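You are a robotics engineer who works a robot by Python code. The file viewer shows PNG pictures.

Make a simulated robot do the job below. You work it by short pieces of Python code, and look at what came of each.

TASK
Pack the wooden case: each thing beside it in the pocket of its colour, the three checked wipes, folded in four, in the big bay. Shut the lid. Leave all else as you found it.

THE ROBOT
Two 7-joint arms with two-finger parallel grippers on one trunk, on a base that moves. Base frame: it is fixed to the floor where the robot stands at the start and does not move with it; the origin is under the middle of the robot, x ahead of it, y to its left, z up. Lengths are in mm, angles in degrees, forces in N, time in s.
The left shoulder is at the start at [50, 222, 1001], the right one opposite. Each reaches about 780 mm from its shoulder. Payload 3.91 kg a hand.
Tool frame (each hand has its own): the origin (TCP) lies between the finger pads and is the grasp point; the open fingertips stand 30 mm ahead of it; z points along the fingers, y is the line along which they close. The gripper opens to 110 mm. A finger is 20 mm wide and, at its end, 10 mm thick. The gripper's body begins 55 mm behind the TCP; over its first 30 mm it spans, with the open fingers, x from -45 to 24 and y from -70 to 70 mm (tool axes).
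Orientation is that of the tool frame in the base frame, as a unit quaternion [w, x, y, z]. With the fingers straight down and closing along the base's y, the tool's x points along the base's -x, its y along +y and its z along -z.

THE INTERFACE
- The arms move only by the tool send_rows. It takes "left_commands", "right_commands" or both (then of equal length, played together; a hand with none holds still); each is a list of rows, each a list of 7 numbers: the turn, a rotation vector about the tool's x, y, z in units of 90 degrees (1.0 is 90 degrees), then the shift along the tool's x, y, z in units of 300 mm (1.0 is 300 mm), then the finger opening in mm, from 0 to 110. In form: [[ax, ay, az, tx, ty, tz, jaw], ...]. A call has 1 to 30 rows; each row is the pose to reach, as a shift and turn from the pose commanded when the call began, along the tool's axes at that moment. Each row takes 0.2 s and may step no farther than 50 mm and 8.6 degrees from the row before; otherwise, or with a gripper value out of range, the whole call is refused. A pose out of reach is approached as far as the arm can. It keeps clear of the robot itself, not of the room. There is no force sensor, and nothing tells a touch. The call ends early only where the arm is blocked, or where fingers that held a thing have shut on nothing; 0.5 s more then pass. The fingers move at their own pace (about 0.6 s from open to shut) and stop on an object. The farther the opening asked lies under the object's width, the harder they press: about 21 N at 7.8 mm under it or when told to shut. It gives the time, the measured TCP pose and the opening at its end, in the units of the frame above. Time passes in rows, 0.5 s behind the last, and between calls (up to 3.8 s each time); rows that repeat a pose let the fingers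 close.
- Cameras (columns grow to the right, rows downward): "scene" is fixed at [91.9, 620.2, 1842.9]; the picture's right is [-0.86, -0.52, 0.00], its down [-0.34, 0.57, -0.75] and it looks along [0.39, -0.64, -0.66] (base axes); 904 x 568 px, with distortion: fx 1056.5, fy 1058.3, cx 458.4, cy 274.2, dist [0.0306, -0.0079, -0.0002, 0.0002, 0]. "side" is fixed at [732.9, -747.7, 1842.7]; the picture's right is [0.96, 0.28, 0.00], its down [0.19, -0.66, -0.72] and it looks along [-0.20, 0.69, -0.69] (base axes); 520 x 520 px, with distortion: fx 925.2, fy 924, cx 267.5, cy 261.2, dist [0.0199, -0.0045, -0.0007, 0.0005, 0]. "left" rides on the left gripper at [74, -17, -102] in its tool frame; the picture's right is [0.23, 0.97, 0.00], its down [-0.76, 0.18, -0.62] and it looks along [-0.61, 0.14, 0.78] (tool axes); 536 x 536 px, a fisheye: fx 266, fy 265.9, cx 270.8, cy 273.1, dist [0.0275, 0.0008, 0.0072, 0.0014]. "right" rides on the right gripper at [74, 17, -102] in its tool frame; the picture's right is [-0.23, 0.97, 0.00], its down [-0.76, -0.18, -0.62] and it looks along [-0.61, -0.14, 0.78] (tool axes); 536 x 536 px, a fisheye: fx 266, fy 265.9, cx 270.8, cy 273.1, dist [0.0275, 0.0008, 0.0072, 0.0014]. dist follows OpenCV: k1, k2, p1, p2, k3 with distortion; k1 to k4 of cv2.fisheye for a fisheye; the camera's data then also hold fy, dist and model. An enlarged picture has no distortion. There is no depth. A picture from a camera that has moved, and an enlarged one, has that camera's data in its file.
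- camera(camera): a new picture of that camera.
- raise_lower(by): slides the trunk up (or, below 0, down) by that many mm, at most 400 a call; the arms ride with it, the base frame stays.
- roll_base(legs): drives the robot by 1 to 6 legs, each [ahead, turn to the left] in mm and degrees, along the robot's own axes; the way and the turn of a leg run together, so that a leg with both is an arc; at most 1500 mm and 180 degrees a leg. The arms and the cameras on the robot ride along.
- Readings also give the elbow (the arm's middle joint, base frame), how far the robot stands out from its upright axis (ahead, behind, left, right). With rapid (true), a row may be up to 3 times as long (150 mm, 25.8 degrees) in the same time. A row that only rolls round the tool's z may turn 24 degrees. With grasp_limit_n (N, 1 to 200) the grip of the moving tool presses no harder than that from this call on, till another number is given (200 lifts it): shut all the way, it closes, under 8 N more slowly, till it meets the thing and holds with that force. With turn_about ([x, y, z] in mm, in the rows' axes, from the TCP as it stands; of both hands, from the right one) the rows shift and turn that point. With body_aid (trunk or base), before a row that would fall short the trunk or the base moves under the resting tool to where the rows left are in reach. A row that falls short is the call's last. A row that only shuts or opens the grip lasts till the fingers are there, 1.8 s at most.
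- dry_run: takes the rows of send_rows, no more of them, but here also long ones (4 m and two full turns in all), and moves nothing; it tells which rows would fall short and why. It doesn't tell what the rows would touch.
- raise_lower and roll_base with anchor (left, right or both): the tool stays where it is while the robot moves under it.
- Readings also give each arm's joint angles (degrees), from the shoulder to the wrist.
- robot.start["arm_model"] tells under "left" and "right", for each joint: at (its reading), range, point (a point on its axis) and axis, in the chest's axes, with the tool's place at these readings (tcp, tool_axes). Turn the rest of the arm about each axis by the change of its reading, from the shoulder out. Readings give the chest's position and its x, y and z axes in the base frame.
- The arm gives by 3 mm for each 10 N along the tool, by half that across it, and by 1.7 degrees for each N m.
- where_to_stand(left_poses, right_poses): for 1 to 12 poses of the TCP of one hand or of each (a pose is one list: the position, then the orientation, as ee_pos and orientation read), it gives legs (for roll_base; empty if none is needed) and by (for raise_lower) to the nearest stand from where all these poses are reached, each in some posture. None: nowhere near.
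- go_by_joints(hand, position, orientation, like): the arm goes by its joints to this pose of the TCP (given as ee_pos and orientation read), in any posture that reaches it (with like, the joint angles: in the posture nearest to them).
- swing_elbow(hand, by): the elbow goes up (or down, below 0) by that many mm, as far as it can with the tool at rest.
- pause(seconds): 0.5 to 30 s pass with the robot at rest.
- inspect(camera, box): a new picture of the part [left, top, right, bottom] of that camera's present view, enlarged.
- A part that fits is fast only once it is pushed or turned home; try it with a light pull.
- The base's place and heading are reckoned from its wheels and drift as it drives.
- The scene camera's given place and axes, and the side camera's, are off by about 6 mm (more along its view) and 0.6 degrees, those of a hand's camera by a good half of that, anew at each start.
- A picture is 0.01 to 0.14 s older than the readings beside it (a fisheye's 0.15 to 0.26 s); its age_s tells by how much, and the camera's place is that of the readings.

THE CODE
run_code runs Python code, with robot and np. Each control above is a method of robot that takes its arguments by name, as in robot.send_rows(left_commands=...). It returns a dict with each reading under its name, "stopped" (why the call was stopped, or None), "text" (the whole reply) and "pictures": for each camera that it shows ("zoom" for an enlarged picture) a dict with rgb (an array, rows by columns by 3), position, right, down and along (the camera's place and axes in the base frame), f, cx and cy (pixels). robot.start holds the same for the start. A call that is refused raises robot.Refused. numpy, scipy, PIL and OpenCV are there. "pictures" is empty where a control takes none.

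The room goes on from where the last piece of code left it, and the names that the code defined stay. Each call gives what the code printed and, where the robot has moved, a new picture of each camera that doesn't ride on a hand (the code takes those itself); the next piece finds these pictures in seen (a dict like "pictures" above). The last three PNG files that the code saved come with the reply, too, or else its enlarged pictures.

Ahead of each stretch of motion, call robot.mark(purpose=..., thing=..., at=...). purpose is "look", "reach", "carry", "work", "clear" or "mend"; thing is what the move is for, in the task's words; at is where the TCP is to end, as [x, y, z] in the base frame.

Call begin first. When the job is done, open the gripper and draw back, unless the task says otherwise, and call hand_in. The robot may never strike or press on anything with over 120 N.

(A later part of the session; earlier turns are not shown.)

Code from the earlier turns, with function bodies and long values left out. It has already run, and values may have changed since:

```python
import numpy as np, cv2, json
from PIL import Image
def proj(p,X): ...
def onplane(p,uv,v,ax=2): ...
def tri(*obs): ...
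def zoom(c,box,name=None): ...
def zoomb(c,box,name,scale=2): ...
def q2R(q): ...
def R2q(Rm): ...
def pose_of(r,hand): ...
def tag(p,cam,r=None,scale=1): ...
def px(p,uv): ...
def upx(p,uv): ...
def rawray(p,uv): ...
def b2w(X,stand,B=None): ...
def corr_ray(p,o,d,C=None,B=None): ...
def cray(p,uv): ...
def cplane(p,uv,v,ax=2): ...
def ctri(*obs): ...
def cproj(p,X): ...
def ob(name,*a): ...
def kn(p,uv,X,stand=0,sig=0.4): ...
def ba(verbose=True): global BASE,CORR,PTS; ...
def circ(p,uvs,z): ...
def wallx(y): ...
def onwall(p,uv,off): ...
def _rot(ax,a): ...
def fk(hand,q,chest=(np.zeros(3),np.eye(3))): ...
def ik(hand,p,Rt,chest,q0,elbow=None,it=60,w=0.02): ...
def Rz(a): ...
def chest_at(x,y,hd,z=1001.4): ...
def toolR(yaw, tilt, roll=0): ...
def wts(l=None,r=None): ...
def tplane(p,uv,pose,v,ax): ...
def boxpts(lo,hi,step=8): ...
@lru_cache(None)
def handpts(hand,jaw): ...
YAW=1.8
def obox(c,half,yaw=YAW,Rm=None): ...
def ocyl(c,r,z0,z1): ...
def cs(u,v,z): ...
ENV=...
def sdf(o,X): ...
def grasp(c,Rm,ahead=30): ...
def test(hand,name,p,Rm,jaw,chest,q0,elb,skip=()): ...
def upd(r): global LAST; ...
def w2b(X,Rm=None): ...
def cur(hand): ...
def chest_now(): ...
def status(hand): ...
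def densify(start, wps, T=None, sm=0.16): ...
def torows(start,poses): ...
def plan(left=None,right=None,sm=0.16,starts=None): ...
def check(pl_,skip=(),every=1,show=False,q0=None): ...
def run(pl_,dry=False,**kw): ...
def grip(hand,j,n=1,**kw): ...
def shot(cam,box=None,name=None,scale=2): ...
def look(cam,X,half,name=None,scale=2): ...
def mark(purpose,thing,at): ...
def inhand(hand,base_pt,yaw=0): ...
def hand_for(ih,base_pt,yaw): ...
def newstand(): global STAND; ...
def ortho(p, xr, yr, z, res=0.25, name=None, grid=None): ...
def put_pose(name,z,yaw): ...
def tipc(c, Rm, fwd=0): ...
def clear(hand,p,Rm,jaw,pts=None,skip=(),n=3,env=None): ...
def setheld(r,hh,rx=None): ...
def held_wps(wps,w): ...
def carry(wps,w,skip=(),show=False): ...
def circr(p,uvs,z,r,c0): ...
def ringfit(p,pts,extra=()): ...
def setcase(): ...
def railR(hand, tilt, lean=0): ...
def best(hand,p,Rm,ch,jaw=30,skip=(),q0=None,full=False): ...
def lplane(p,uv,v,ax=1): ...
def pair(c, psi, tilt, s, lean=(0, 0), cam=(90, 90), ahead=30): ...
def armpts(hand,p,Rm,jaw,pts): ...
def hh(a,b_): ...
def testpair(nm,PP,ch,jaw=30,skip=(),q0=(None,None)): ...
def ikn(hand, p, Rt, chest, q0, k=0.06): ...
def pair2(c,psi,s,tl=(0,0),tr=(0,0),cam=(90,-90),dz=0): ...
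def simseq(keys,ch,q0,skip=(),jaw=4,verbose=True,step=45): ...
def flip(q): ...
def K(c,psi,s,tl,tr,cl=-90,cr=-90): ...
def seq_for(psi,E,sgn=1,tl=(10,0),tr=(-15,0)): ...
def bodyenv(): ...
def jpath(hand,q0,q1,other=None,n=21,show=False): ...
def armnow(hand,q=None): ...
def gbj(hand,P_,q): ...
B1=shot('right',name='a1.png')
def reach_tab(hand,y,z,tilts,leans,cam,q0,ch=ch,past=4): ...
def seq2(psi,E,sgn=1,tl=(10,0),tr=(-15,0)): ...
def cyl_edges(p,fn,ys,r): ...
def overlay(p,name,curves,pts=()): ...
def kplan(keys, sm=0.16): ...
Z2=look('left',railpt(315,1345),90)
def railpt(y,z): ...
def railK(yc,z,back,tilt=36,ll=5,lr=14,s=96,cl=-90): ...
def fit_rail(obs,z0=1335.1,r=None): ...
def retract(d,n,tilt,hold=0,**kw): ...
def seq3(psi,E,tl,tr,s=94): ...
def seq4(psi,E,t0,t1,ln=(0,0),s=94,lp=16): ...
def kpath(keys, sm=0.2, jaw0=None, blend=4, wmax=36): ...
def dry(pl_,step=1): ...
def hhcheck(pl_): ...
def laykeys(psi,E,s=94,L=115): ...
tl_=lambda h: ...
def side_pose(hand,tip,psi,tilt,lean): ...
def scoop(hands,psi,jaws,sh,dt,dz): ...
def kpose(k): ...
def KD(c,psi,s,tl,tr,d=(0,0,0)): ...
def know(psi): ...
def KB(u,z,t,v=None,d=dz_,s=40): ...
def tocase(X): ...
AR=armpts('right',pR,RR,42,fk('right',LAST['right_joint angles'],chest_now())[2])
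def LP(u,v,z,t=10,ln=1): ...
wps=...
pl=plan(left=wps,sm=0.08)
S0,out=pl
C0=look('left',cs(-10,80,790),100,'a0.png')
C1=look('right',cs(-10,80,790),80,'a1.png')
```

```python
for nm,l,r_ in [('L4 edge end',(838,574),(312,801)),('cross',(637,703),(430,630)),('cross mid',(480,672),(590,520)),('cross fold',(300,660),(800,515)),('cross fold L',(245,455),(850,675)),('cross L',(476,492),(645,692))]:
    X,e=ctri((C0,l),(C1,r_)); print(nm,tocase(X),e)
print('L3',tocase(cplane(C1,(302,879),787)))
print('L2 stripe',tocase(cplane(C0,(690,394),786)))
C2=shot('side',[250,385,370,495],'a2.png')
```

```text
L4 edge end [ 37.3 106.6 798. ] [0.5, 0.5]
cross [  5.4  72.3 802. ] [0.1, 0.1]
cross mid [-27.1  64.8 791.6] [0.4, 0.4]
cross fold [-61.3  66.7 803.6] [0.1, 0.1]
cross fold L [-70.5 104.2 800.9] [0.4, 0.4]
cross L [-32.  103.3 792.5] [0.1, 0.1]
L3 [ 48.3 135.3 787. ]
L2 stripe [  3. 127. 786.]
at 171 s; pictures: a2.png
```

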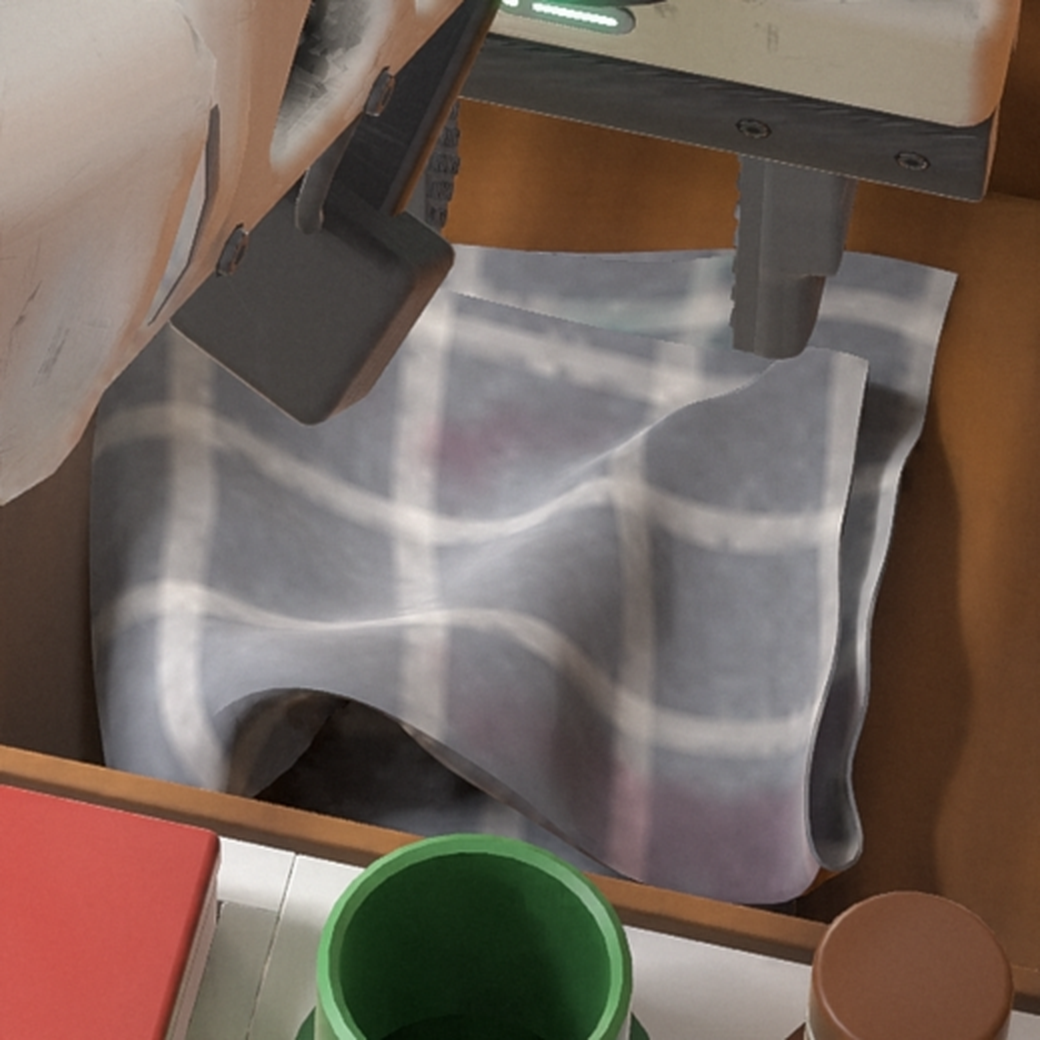

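```python
wps=[(*LP(-46,98,830,0,8),0,130),(*LP(-50,97,793,0,7),0,60),(*LP(-51,97,792.5,0,7),0,6),(*LP(-73,97,792.5,0,7),0,35),(*LP(-73,97,795,0,7),0,15),(*LP(-66,99,835,0,8),0,90),(*LP(-25,110,895,0,10),30,140)]
pl=plan(left=wps,sm=0.08); check(pl,skip=('cfloor','table'))
S0,out=pl; print(min(hh(armpts('left',p,Rm,j,None),AR) for p,Rm,j in out['left']))
mark('mend','grey checked wipe',LP(-73,97,792.5)[0])
r=run(pl)
C0=look('left',cs(-10,80,790),100,'a0.png'); C1=look('right',cs(-10,80,790),80,'a1.png')
```

```text
left 18 rows; worst [((13.8, 'fing', 'cF'), 10), ((15.6, 'fing', 'cF'), 11), ((17.2, 'fing', 'cF'), 9)] end q [  92.    8. -117.  111.   79.  -54.   15.]
36.0
left err [ 0.4 -0.5 -0.3] deg [-0.2  0.3 -0.2]
left p [573.8  29.5 924.2] tip [573.7  24.2 894.7] z [-0.   -0.18 -0.98] y [ 1.    0.03 -0.01] grip 30.1 q [91.1, 8.3, -116.7, 110.3, 78.9, -54.9, 14.4] elb [605.0, 324.0, 1236.0] chest [268.9, 61.3, 1239.5] t 175.1
at 175 s; pictures: scene, side, a0.png, a1.png
```

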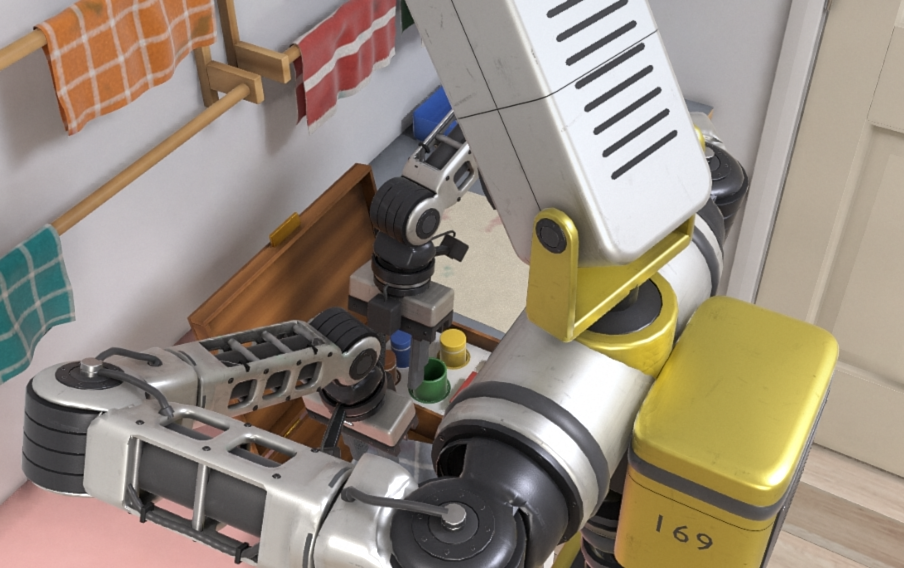

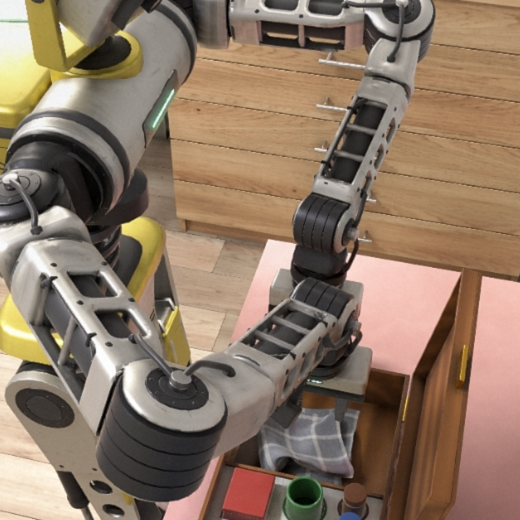

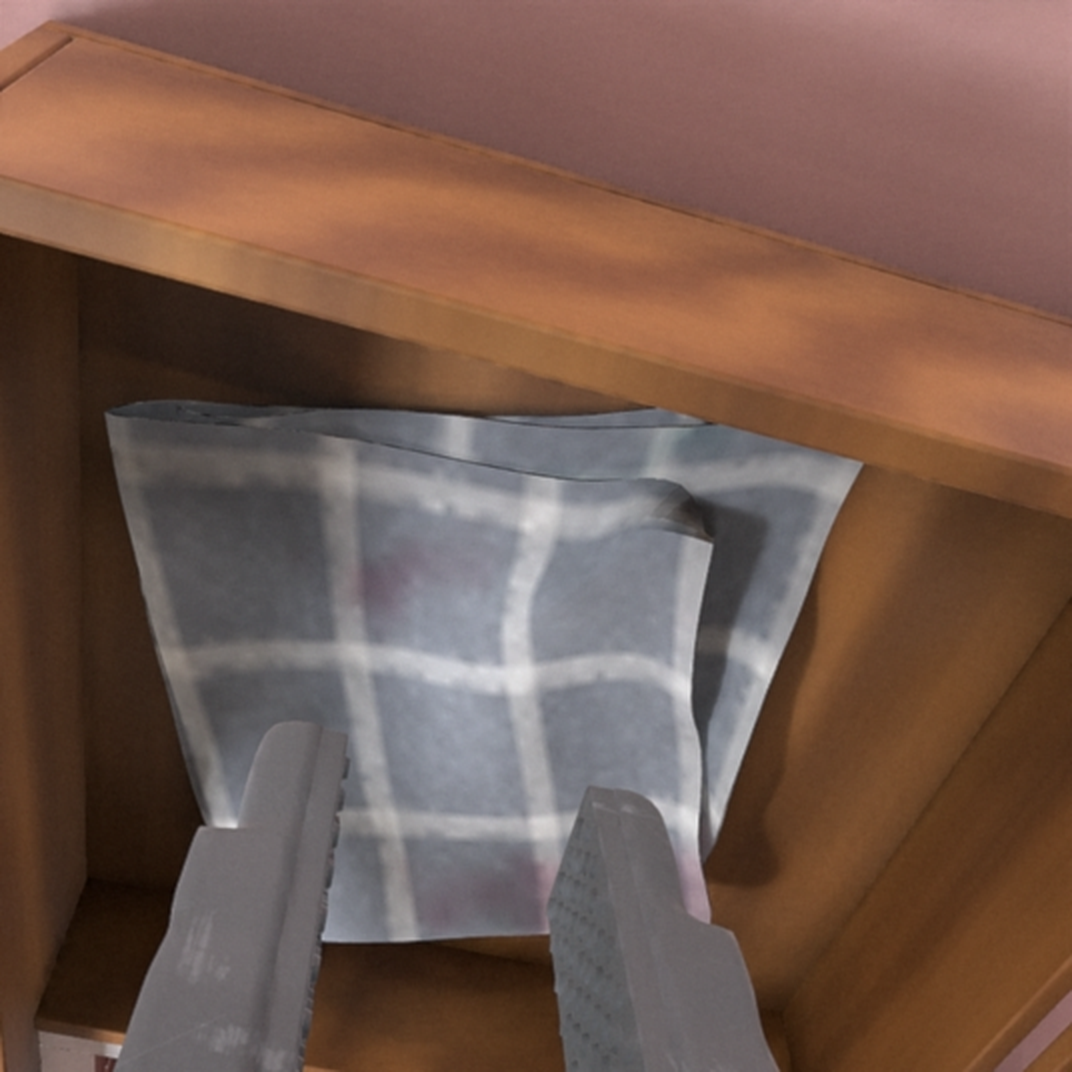

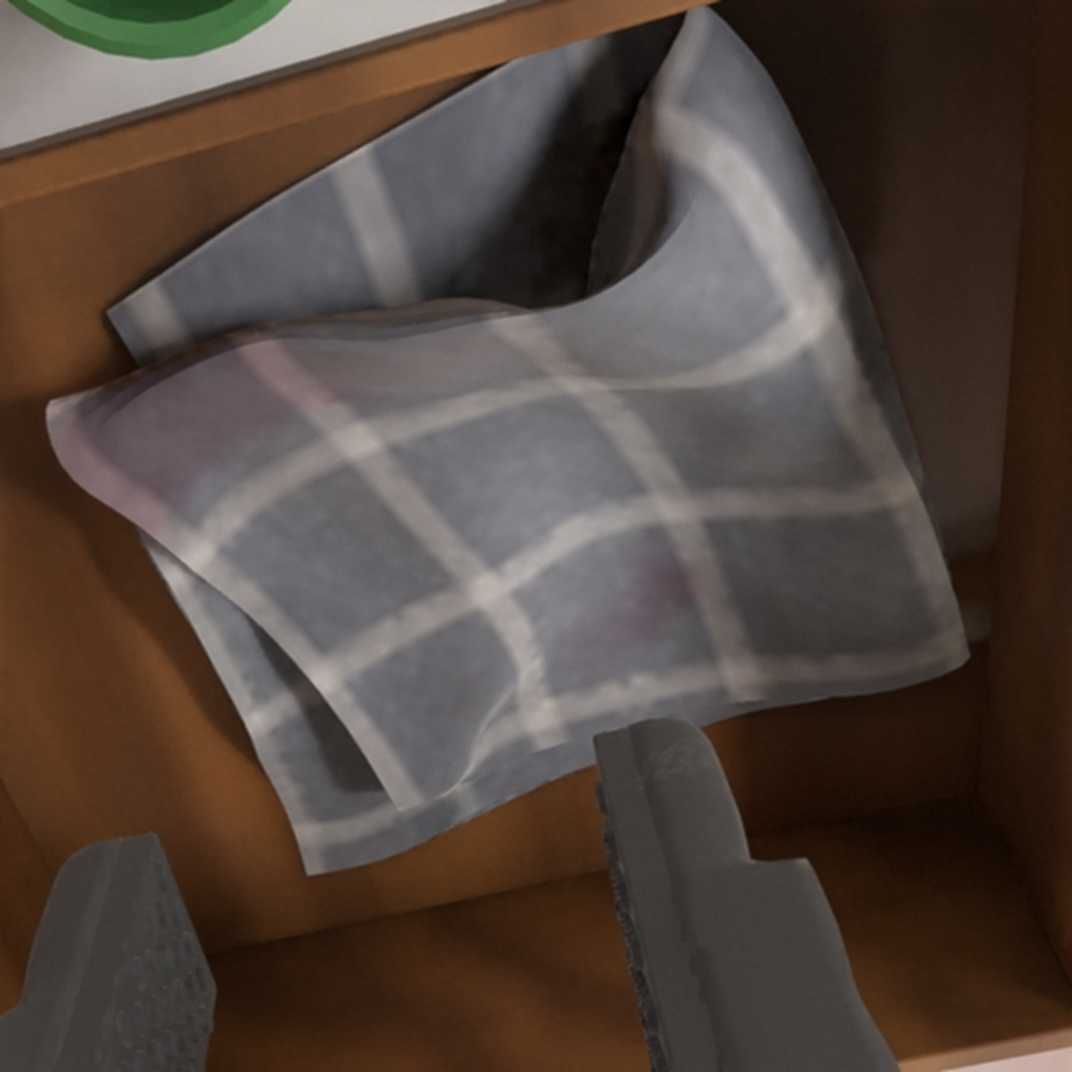

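```python
print('lower tube edge',[tocase(cplane(C1,uv,789)) for uv in [(108,313),(350,160),(500,65)]],'upper tube edge',[tocase(cplane(C1,uv,803)) for uv in [(50,402),(255,330),(450,298),(580,300)]])
def RP(u,v,z,t=0,ln=3): return side_pose('right',cs(u,v,z),YAW,t,ln)
L_=[(*LP(42,121,845,8,3),0,130),(*LP(50,122,805),0,100),(*LP(50,122,795),0,40),(*LP(50,122,786.8),0,25),(*LP(49,122,786.7),0,5),(*LP(25,122,787.1),0,30),(*LP(25,122,789),0,8),(*LP(26,118,835,6,3),0,80),(*LP(5,112,890,0,9),25,130)]
R_=[(*RP(-5,6,860,0,6),0,130),(*RP(-8,2,805),0,100),(*RP(-8,2,788),0,40),(*RP(-8,2,787.2),0,25),(*RP(-8,2,787.2),0,5),(*RP(-8,2,787.2),0,30),(*RP(-8,2,787.2),0,8),(*RP(-8,3,830),0,80),(*RP(0,10,915,0,10),25,130)]
pl=plan(left=L_,right=R_,sm=0.08); SK=('table','cfloor'); hhcheck(pl); dry(pl)
im=cv2.resize(C1['rgb'],None,fx=2,fy=2,interpolation=cv2.INTER_CUBIC)
for (u,v) in ((-8,2),(45,122)):
    q=cproj(C1,np.array([cs(u+a_,v+c_,788) for a_,c_ in((-10,-10),(10,-10),(10,10),(-10,10))])); cv2.polylines(im,[q.round().astype(np.int32)],True,(255,0,0),1)
Image.fromarray(im).save('a0.png')
```

```text
lower tube edge [array([ 43.7,  11.5, 789. ]), array([  0.3,   0.1, 789. ]), array([-24.1,  -6.3, 789. ])] upper tube edge [array([ 54.5,  16.8, 803. ]), array([ 19.9,  14.6, 803. ]), array([-10.3,  17.7, 803. ]), array([-29.6,  23.1, 803. ])]
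hand-hand (np.float64(31.0), 13) margins {'left': (np.float64(23.0), 'j3', 5), 'right': (np.float64(18.0), 'j4', 21)} clear {'left': (7.1, 'body', 'cL', 10), 'right': (11.9, 'fing', 'div', 8)} end q {'left': array([  83.,   12., -108.,  104.,   77.,  -64.,    6.]), 'right': array([  88.,   52., -112.,  126.,   77.,  -62.,  -14.])}
every row is in reach
at 175 s; pictures: scene, side, a0.png
```

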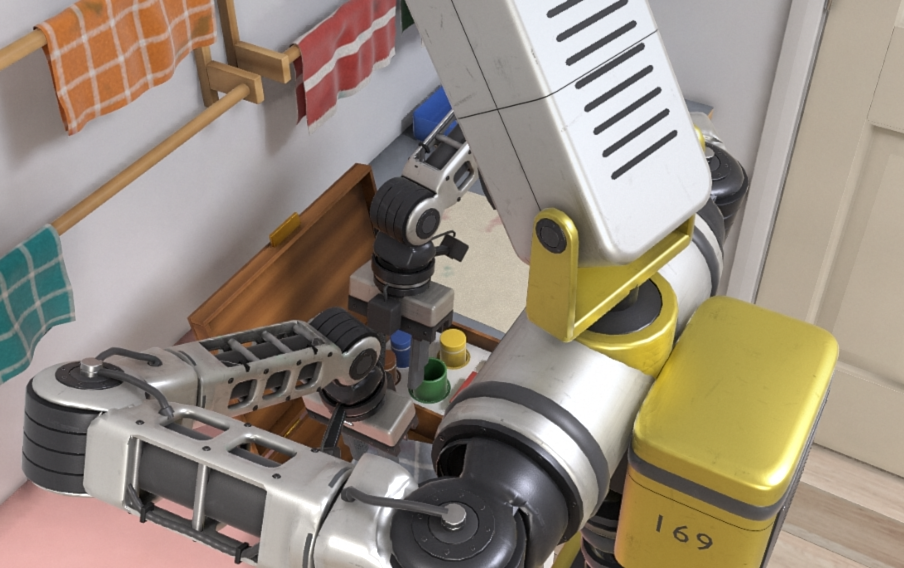

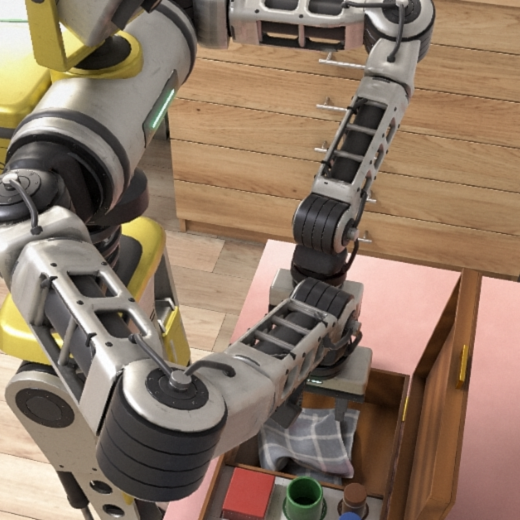

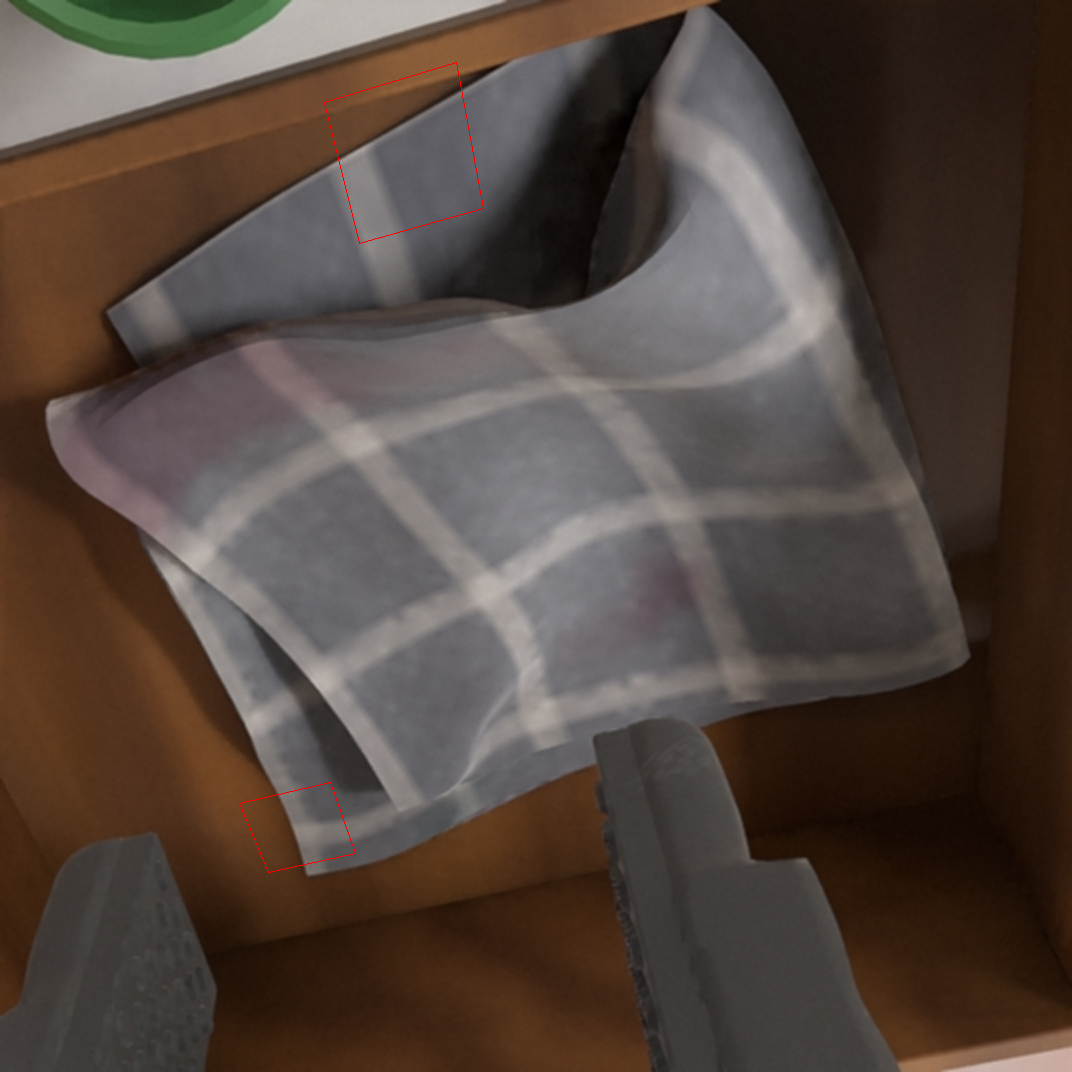

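```python
L_=[(*LP(40,120,845,8,2),0,130),(*LP(48,121,805,9,0),0,100),(*LP(48,121,795,9,0),0,40),(*LP(48,121,786.6,9,0),0,25),(*LP(47.5,121,786.5,9,0),0,3),(*LP(26,121,786.9,9,0),0,30),(*LP(26,121,789,9,0),0,8),(*LP(27,118,835,6,2),0,80),(*LP(0,108,885,0,7),25,130)]
R_=[(*RP(-10,8,860,0,5),0,130),(*RP(-14,5,805,0,1),0,100),(*RP(-14,5,788,0,1),0,40),(*RP(-14,5,787.0,0,1),0,25),(*RP(-14,5,787.0,0,1),0,5),(*RP(-14,5,787.0,0,1),0,30),(*RP(-14,5,787.2,0,1),0,8),(*RP(-14,5,830,0,3),0,80),(*RP(0,12,915,0,10),25,130)]
pl=plan(left=L_,right=R_,sm=0.08); hhcheck(pl)
mark('mend','grey checked wipe',LP(26,121,787)[0])
r=run(pl)
C0=look('left',cs(-10,80,790),100,'a0.png'); C1=look('right',cs(-10,80,790),85,'a1.png')
```

```text
hand-hand (np.float64(16.0), 13) margins {'left': (np.float64(23.0), 'j2', 5), 'right': (np.float64(18.0), 'j4', 21)} clear {'left': (10.0, 'body', 'cL', 10), 'right': (16.5, 'fing', 'div', 16)} end q {'left': array([  82.,    9., -109.,  103.,   77.,  -66.,    7.]), 'right': array([  88.,   52., -112.,  126.,   77.,  -62.,  -14.])}
left err [-0.3 -0.1  0.3] deg [ 0.  -0.3  0.1]
left p [598.2  27.1 915.1] tip [598.5  23.4 885.3] z [ 0.01 -0.12 -0.99] y [1.   0.03 0.01] grip 24.8 q [90.7, 5.7, -117.1, 103.4, 82.4, -56.8, 9.6] elb [606.0, 311.0, 1234.0] chest [268.9, 61.3, 1239.1] t 180.1
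right err [0.2 0.8 0.6] deg [-0.4 -0.2  0.2]
right p [602.  -76.8 945.1] tip [601.9 -71.8 915.5] z [-0.    0.17 -0.99] y [-1.   -0.03 -0.  ] grip 25.0 q [93.5, 49.9, -117.9, 126.3, 78.2, -59.1, -12.3] elb [543.0, -365.0, 1242.0] chest [268.9, 61.3, 1239.1] t 180.1
at 180 s; pictures: scene, side, a0.png, a1.png
```

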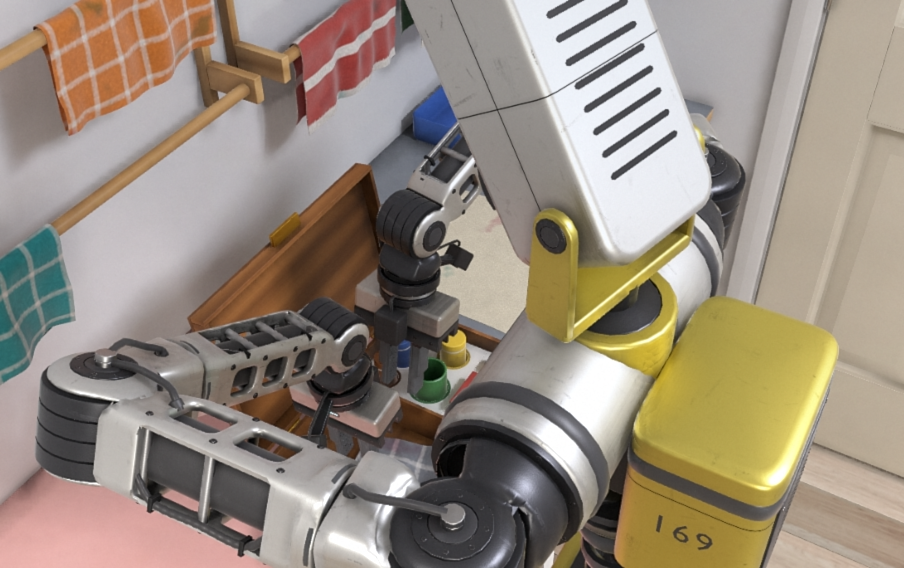

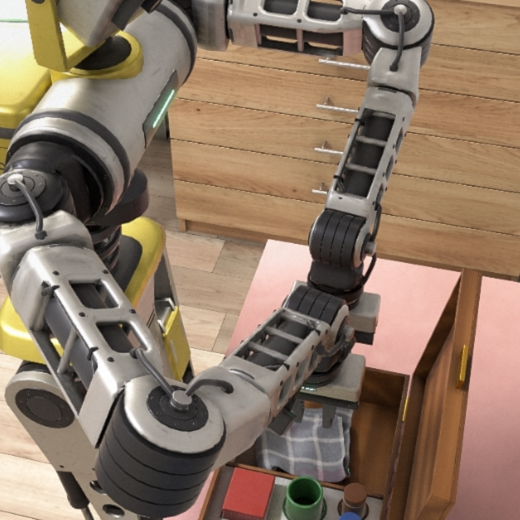

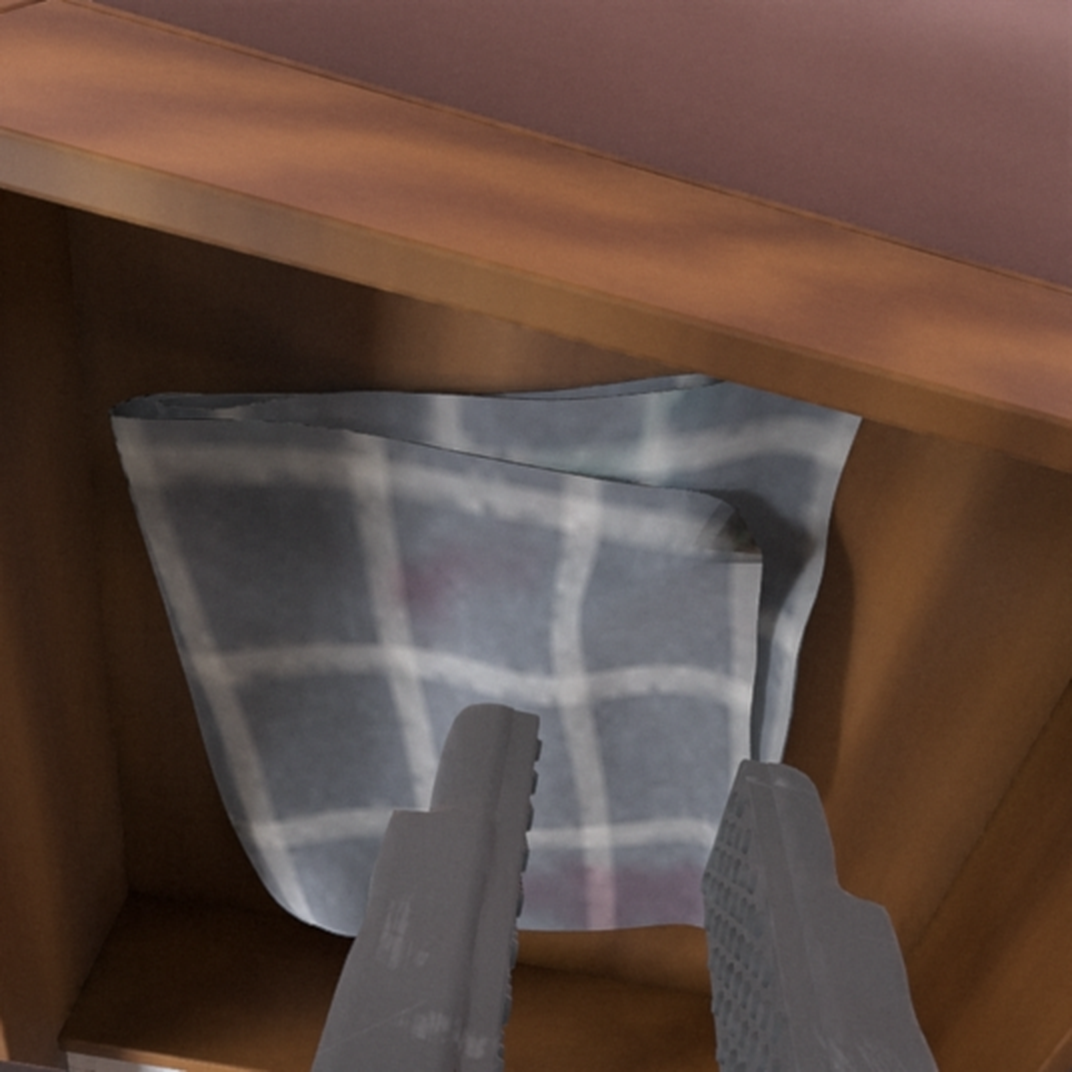

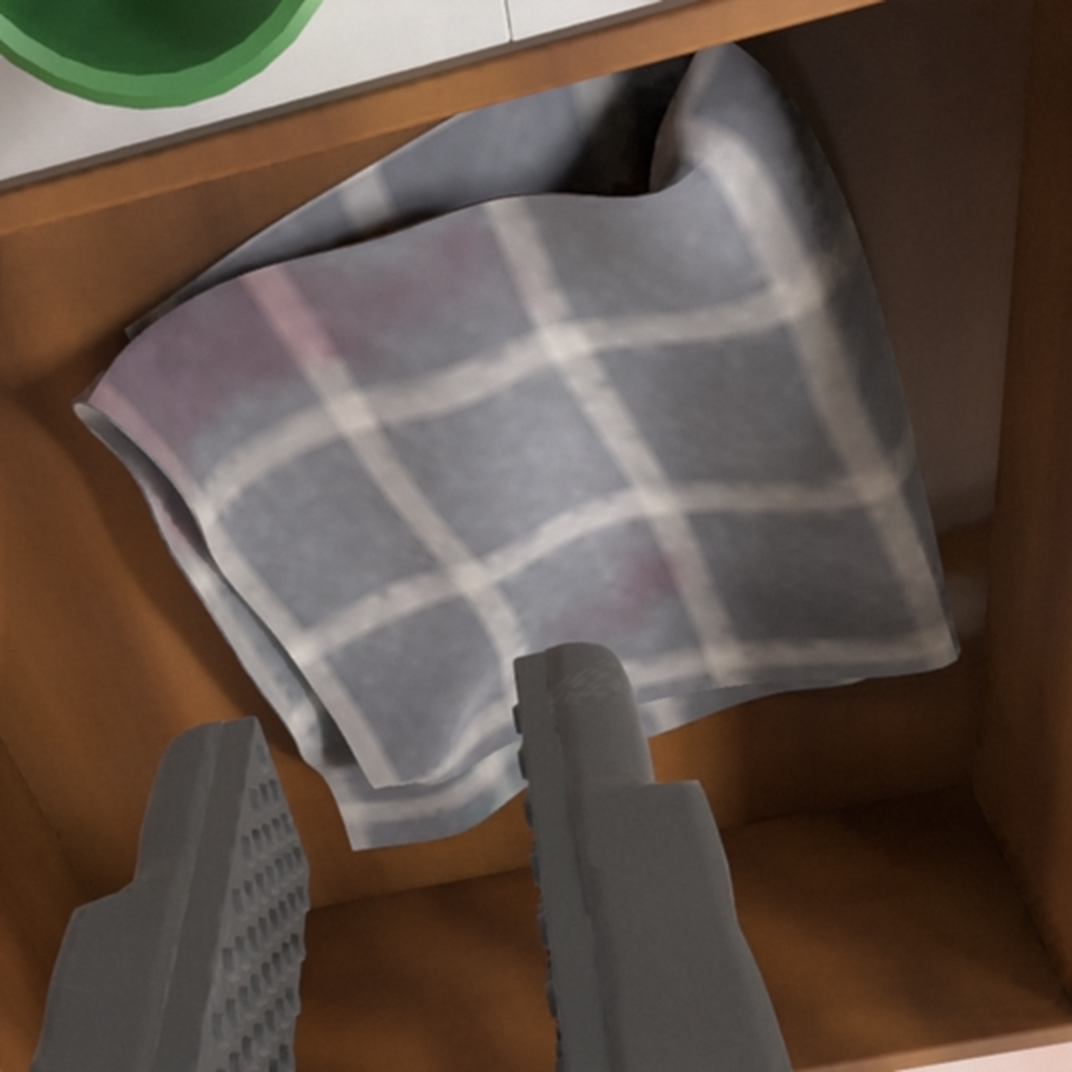

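```python
X,e=ctri((C0,(762,560)),(C1,(372,787))); print('L4',tocase(X),e)
print('L3',tocase(cplane(C1,(353,850),788)),'L2 stripe',tocase(cplane(C0,(685,376),786)))
for nm,l,r_ in [('cross',(572,688),(468,578)),('mid',(402,660),(658,500)),('fold',(205,665),(875,485)),('c2',(590,840),(350,410)),('c3',(275,835),(795,295))]:
    X,e=ctri((C0,l),(C1,r_)); print(nm,tocase(X),e)
# lower rail from the earlier pictures
ZL=1135.1
print(fit_rail([(Z2,(931,480)),(Z2,(921,520)),(Z2,(990,495)),(Z2,(978,535))],ZL,8))
overlay(B1,'a1.png',cyl_edges(B1,lambda y:railpt(y,ZL),np.arange(-100,380,10),8),[cproj(B1,railpt(y,ZL+10)) for y in (106,342)])
overlay(Z2,'a0.png',cyl_edges(Z2,lambda y:railpt(y,ZL),np.arange(200,380,5),8),[cproj(Z2,railpt(y,ZL+10)) for y in (342,)])
```

```text
L4 [ 25.3 108.2 802.8] [1.2, 1.2]
L3 [ 38.3 137.6 788. ] L2 stripe [  3.7 130.1 786. ]
cross [ -3.2  69.5 796. ] [1.0, 1.0]
mid [-39.4  65.2 791.9] [0.5, 0.5]
fold [-75.2  63.4 805.8] [0.9, 0.9]
c2 [  8.9  32.1 797.1] [1.4, 1.4]
c3 [-61.4  25.8 808.7] [0.1, 0.1]
(array([  3.09, -17.66,   8.  ]), array([ 0.69, -0.81, -0.67,  0.56]))
at 180 s; pictures: a1.png, a0.png
```

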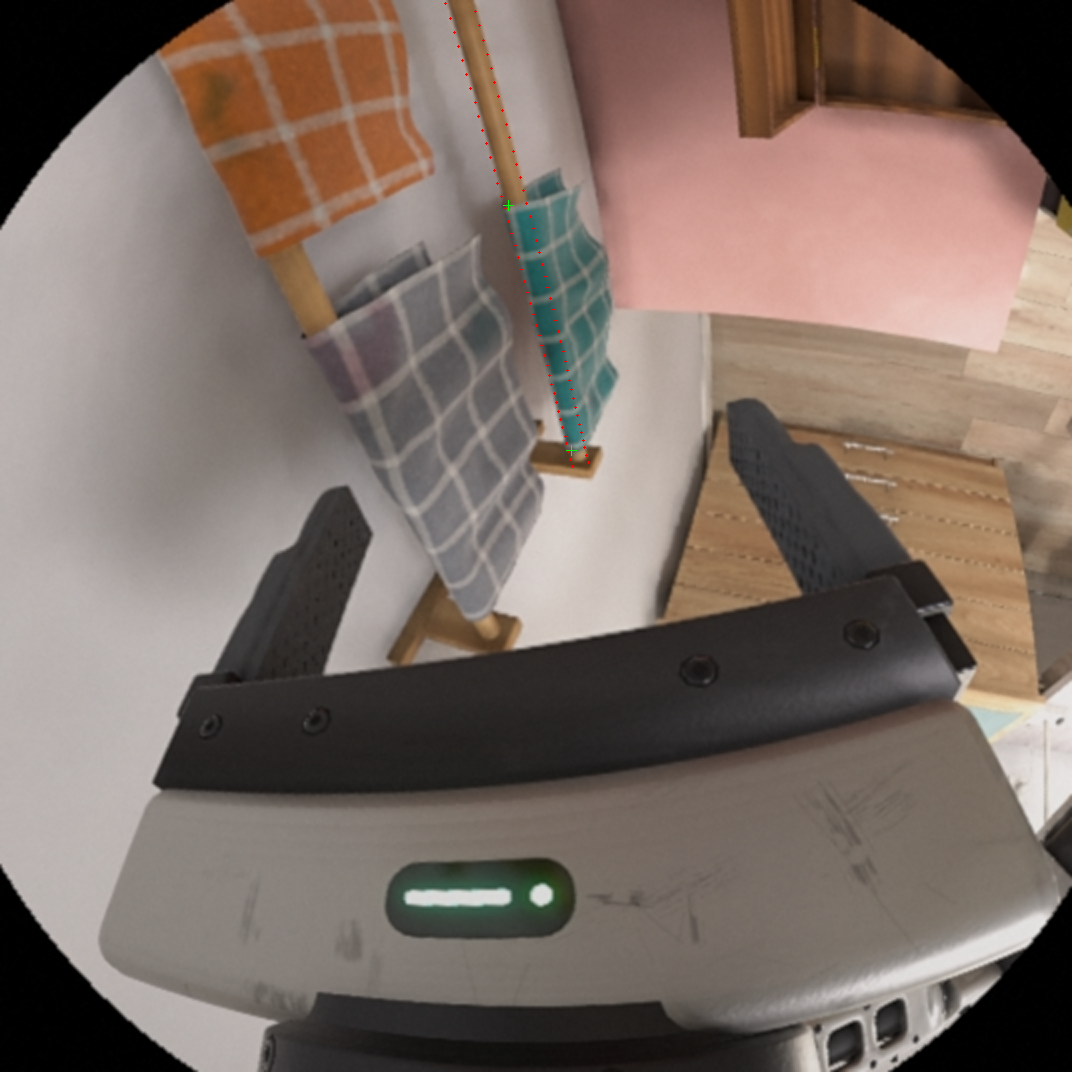

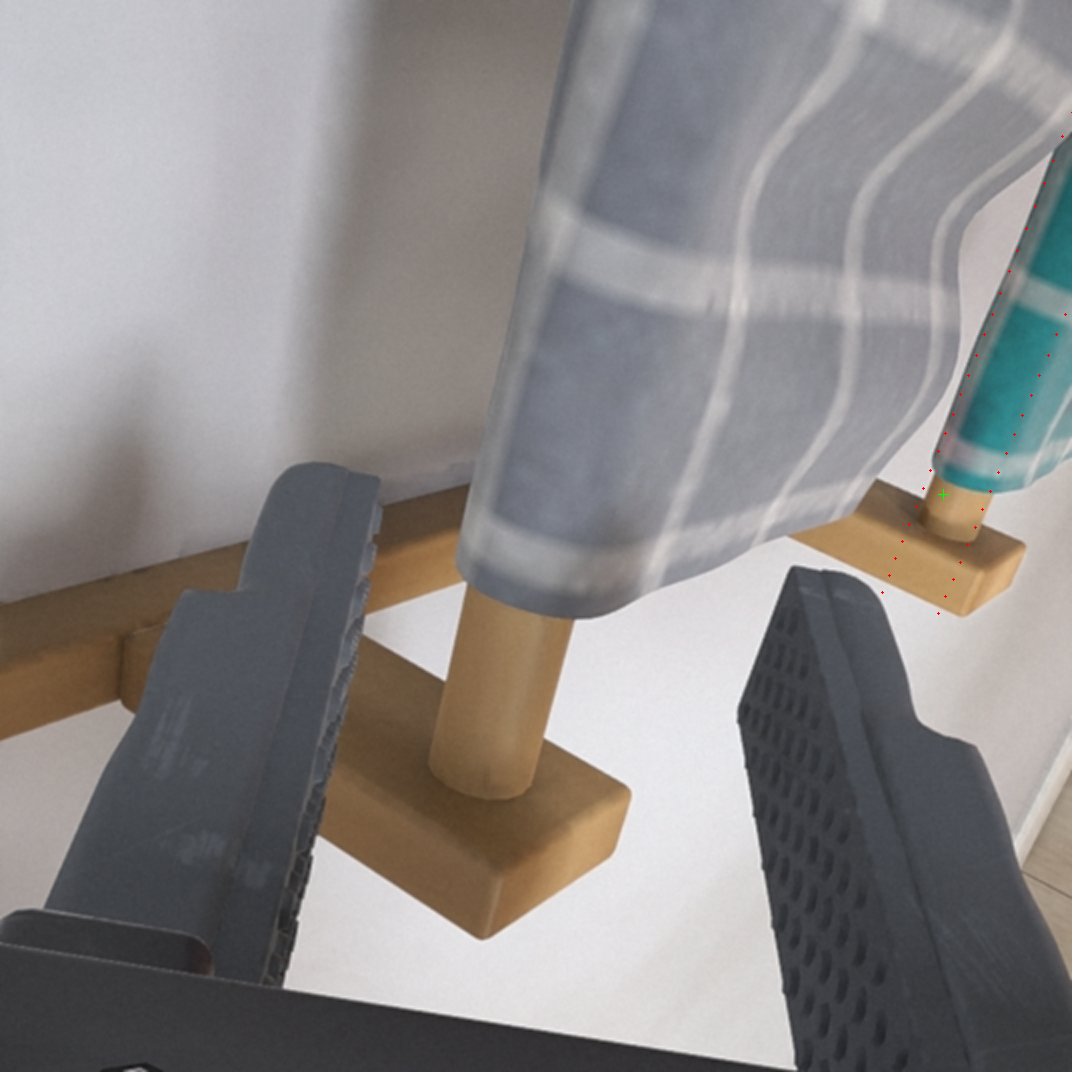

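```python
ENV['railL']=('b',np.array([919.1,65.8,ZL]),np.array([8.,300,8]),Rz(1.35))
def railKD(yc,z,back,tilt=36,ll=5,lr=14,s=96): return np.r_[railK(yc,z,back,tilt,ll,lr,s,90),0,0,0]
k0=know(YAW); print(k0.round(1))
kt=railKD(222,ZL,40,38,2,11,94)
keys=[(k0,25,0),(KD(cs(5,75,985),YAW,55,(3,9),(3,10)),34,180),(KD((665,150,1120),YAW,80,(18,6),(18,10)),42,230),(KD((790,212,1185),1.35,92,(32,3),(32,11)),42,230),(kt,42,170)]
pl=kpath(keys,sm=0.18); SK=('table','cfloor'); hhcheck(pl); dry(pl)
def seq5(psi,E):
    lk=laykeys(psi,E); out=[('pre',kt),('rail',railKD(222,ZL,-5,38,2,11,94)),('off',KD((770,224,1200),0,94,(32,2),(32,10))),('out',KD((700,255,1120),-42,94,(10,2),(-2,5)))]
    for i,(k,_,_) in enumerate(lk):
        k=np.r_[k,0,0,0]; k[9]=90; out.append(('lay%d'%i,k))
    a=Rz(psi)@[0,1,0]; E=np.array([*E,0.])
    return out+[('up',KD(E+a*75+[0,0,875],psi+42,84,(0,8),(-5,8))),('pre',KD(E+a*10+[0,0,835],psi+90,48,(2,7),(2,9)))]
q_=[np.array(x) for x in ([120,40,-120,90,110,-60,-60],[110,5,-100,60,100,-60,-40])]
_=simseq(seq5(-76,(578,218)),chest_now(),q_,skip=('table','teal','railL'))
```

```text
[600.2 -24.2 900.4   1.8  47.6   0.4   7.    0.2   9.6  90.  -90.   -0.2  -0.  -15.1]
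start off by [np.float64(0.0), np.float64(0.0)] rows 17
hand-hand (np.float64(39.0), 0) margins {'left': (np.float64(18.0), 'j4', 6), 'right': (np.float64(13.0), 'j4', 3)} clear {'left': (8.5, 'fing', 'teal', 16), 'right': (9.2, 'fing', 'teal', 16)} end q {'left': array([ 115.,   43., -109.,   86.,   83.,  -61.,  -45.]), 'right': array([ 109.,    6., -101.,   68.,   81.,  -62.,  -26.])}
every row is in reach
rail    l e  0 m 22 [ 119.   36. -125.   79.   92.  -47.  -46.] [ 529.  454. 1352.] (32.1, 'fing', 'brk2') 
        r e  0 m 25 [ 108.    2. -110.   61.   88.  -53.  -29.] [ 611. -143. 1327.] (17.0, 'body', 'orange') 120.0
off     l e  0 m 22 [ 138.   53. -122.  108.   96.  -67.  -41.] [ 438.  518. 1375.] (32.1, 'fing', 'brk2') 
        r e  0 m 28 [ 125.   10. -104.   91.   94.  -67.   -8.] [ 572. -184. 1406.] (29.3, 'body', 'orange') 118.0
out     l e  0 m 26 [ 122.   48. -118.   89.  114.  -78.  -99.] [ 490.  500. 1343.] (83.9, 'drum', 'brk4') 
        r e  0 m 21 [ 118.   -2. -102.   86.  118.  -75.   37.] [ 587. -117. 1377.] (115.0, 'fing', 'lidT') 109.0
lay0    l e  0 m 24 [ 107.   42. -123.   85.  102.  -74. -126.] [ 531.  478. 1296.] (19.6, 'cam', 'brk2') 
        r e  0 m  8 [ 103.  -15. -112.   83.  111.  -46.   74.] [ 600.  -53. 1294.] (144.0, 'body', 'lidT') 98.0
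lay1    l e  0 m 22 [  97.   35. -125.   80.   96.  -69. -125.] [ 557.  452. 1259.] (19.8, 'cam', 'brk2') 
        r e  0 m  7 [  91.  -16. -118.   79.  105.  -36.   76.] [ 604.  -51. 1237.] (121.1, 'fore', 'lidT') 93.0
lay2    l e  0 m 24 [  93.   30. -123.   76.   95.  -68. -123.] [ 573.  428. 1240.] (71.4, 'cam', 'brk2') 
        r e  0 m 10 [  90.  -13. -121.   81.  102.  -35.   76.] [ 609.  -65. 1228.] (103.7, 'fore', 'lidT') 91.0
lay3    l e  0 m 24 [  80.   12. -121.   55.   94.  -67. -123.] [ 596.  343. 1176.] (71.9, 'drum', 'lidL') 
        r e  0 m 12 [  83.   -8. -128.   81.   94.  -36.   76.] [ 613.  -90. 1194.] (45.7, 'body', 'cL') 70.0
lay4    l e  0 m 27 [  74.    5. -120.   43.   95.  -67. -126.] [ 595.  303. 1150.] (49.2, 'drum', 'lidL') 
        r e  0 m 17 [  81.   -6. -130.   80.   92.  -36.   74.] [ 614. -105. 1180.] (13.7, 'body', 'cL') 61.0
up      l e  0 m 28 [  90.   47. -118.   93.   97.  -61.  -83.] [ 521.  497. 1228.] (71.3, 'drum', 'lidL') 
        r e  0 m 18 [  92.   -3. -121.   95.   87.  -50.   45.] [ 622. -117. 1239.] (17.9, 'body', 'cL') 81.0
pre     l e  0 m 21 [  80.   55. -122.  123.   59.  -55.    0.] [ 481.  527. 1199.] (141.9, 'drum', 'brk2') 
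        r e  0 m 18 [  85.   -5. -121.   89.   83.  -50.   -5.] [ 618. -108. 1201.] (69.0, 'body', 'lidL') 33.0
at 180 s; pictures: scene, side
```

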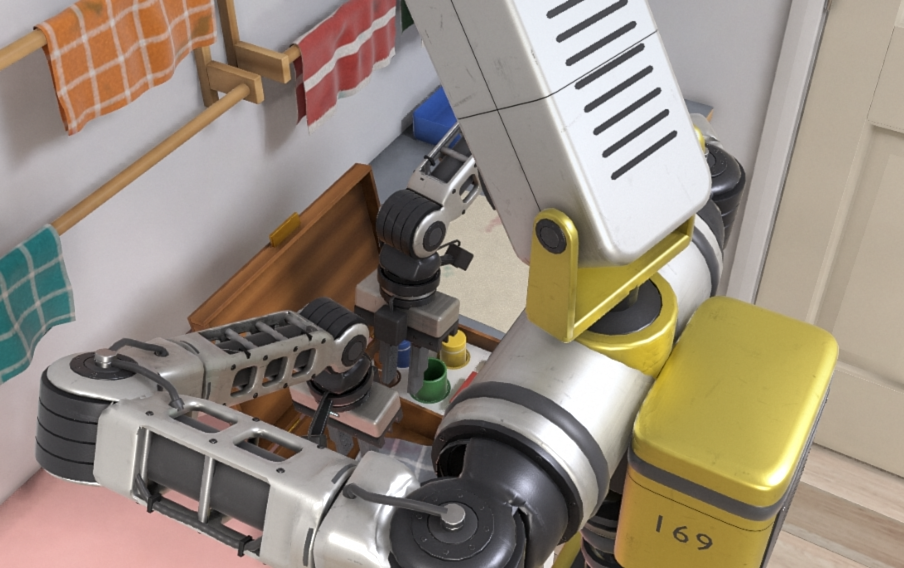

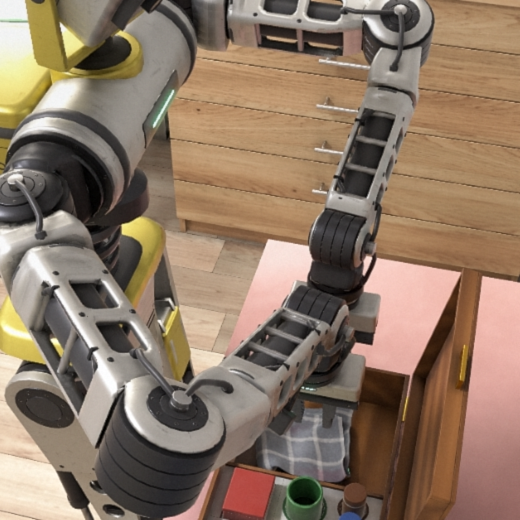

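```python
mark('reach','teal checked wipe',kpose(railKD(222,ZL,-5,38,2,11,94))[0][0])
r=run(pl)
T0=look('left',railpt(325,ZL),90); T1=look('right',railpt(115,ZL),90)
for p,nm in ((T0,'a0.png'),(T1,'a1.png')):
    overlay(p,nm,cyl_edges(p,lambda y:railpt(y,ZL),np.arange(0,380,5),8.1))
C2=shot('side',[230,380,390,500],'a2.png')
```

```text
left err [ 1.8  0.7 -1.7] deg [-0.1  0.1 -0.1]
left p [ 871.9  316.7 1188.5] tip [ 890.4  316.1 1164.8] z [ 0.61 -0.02 -0.79] y [0.79 0.02 0.61] grip 41.9 q [114.8, 43.0, -108.5, 85.6, 83.5, -60.4, -45.2] elb [511.9, 484.0, 1330.0] chest [268.8, 61.4, 1239.3] t 184.0
right err [-0.9 -0.8  1.3] deg [ 0.1  0.  -0.1]
right p [ 874.2  120.5 1191.1] tip [ 892.2  126.6 1167.9] z [ 0.6   0.2  -0.77] y [-0.79 -0.02 -0.61] grip 41.9 q [109.5, 6.7, -101.2, 68.7, 81.7, -61.8, -25.2] elb [611.0, -161.0, 1335.0] chest [268.8, 61.4, 1239.3] t 184.0
at 184 s; pictures: scene, side, a0.png, a1.png, a2.png
```

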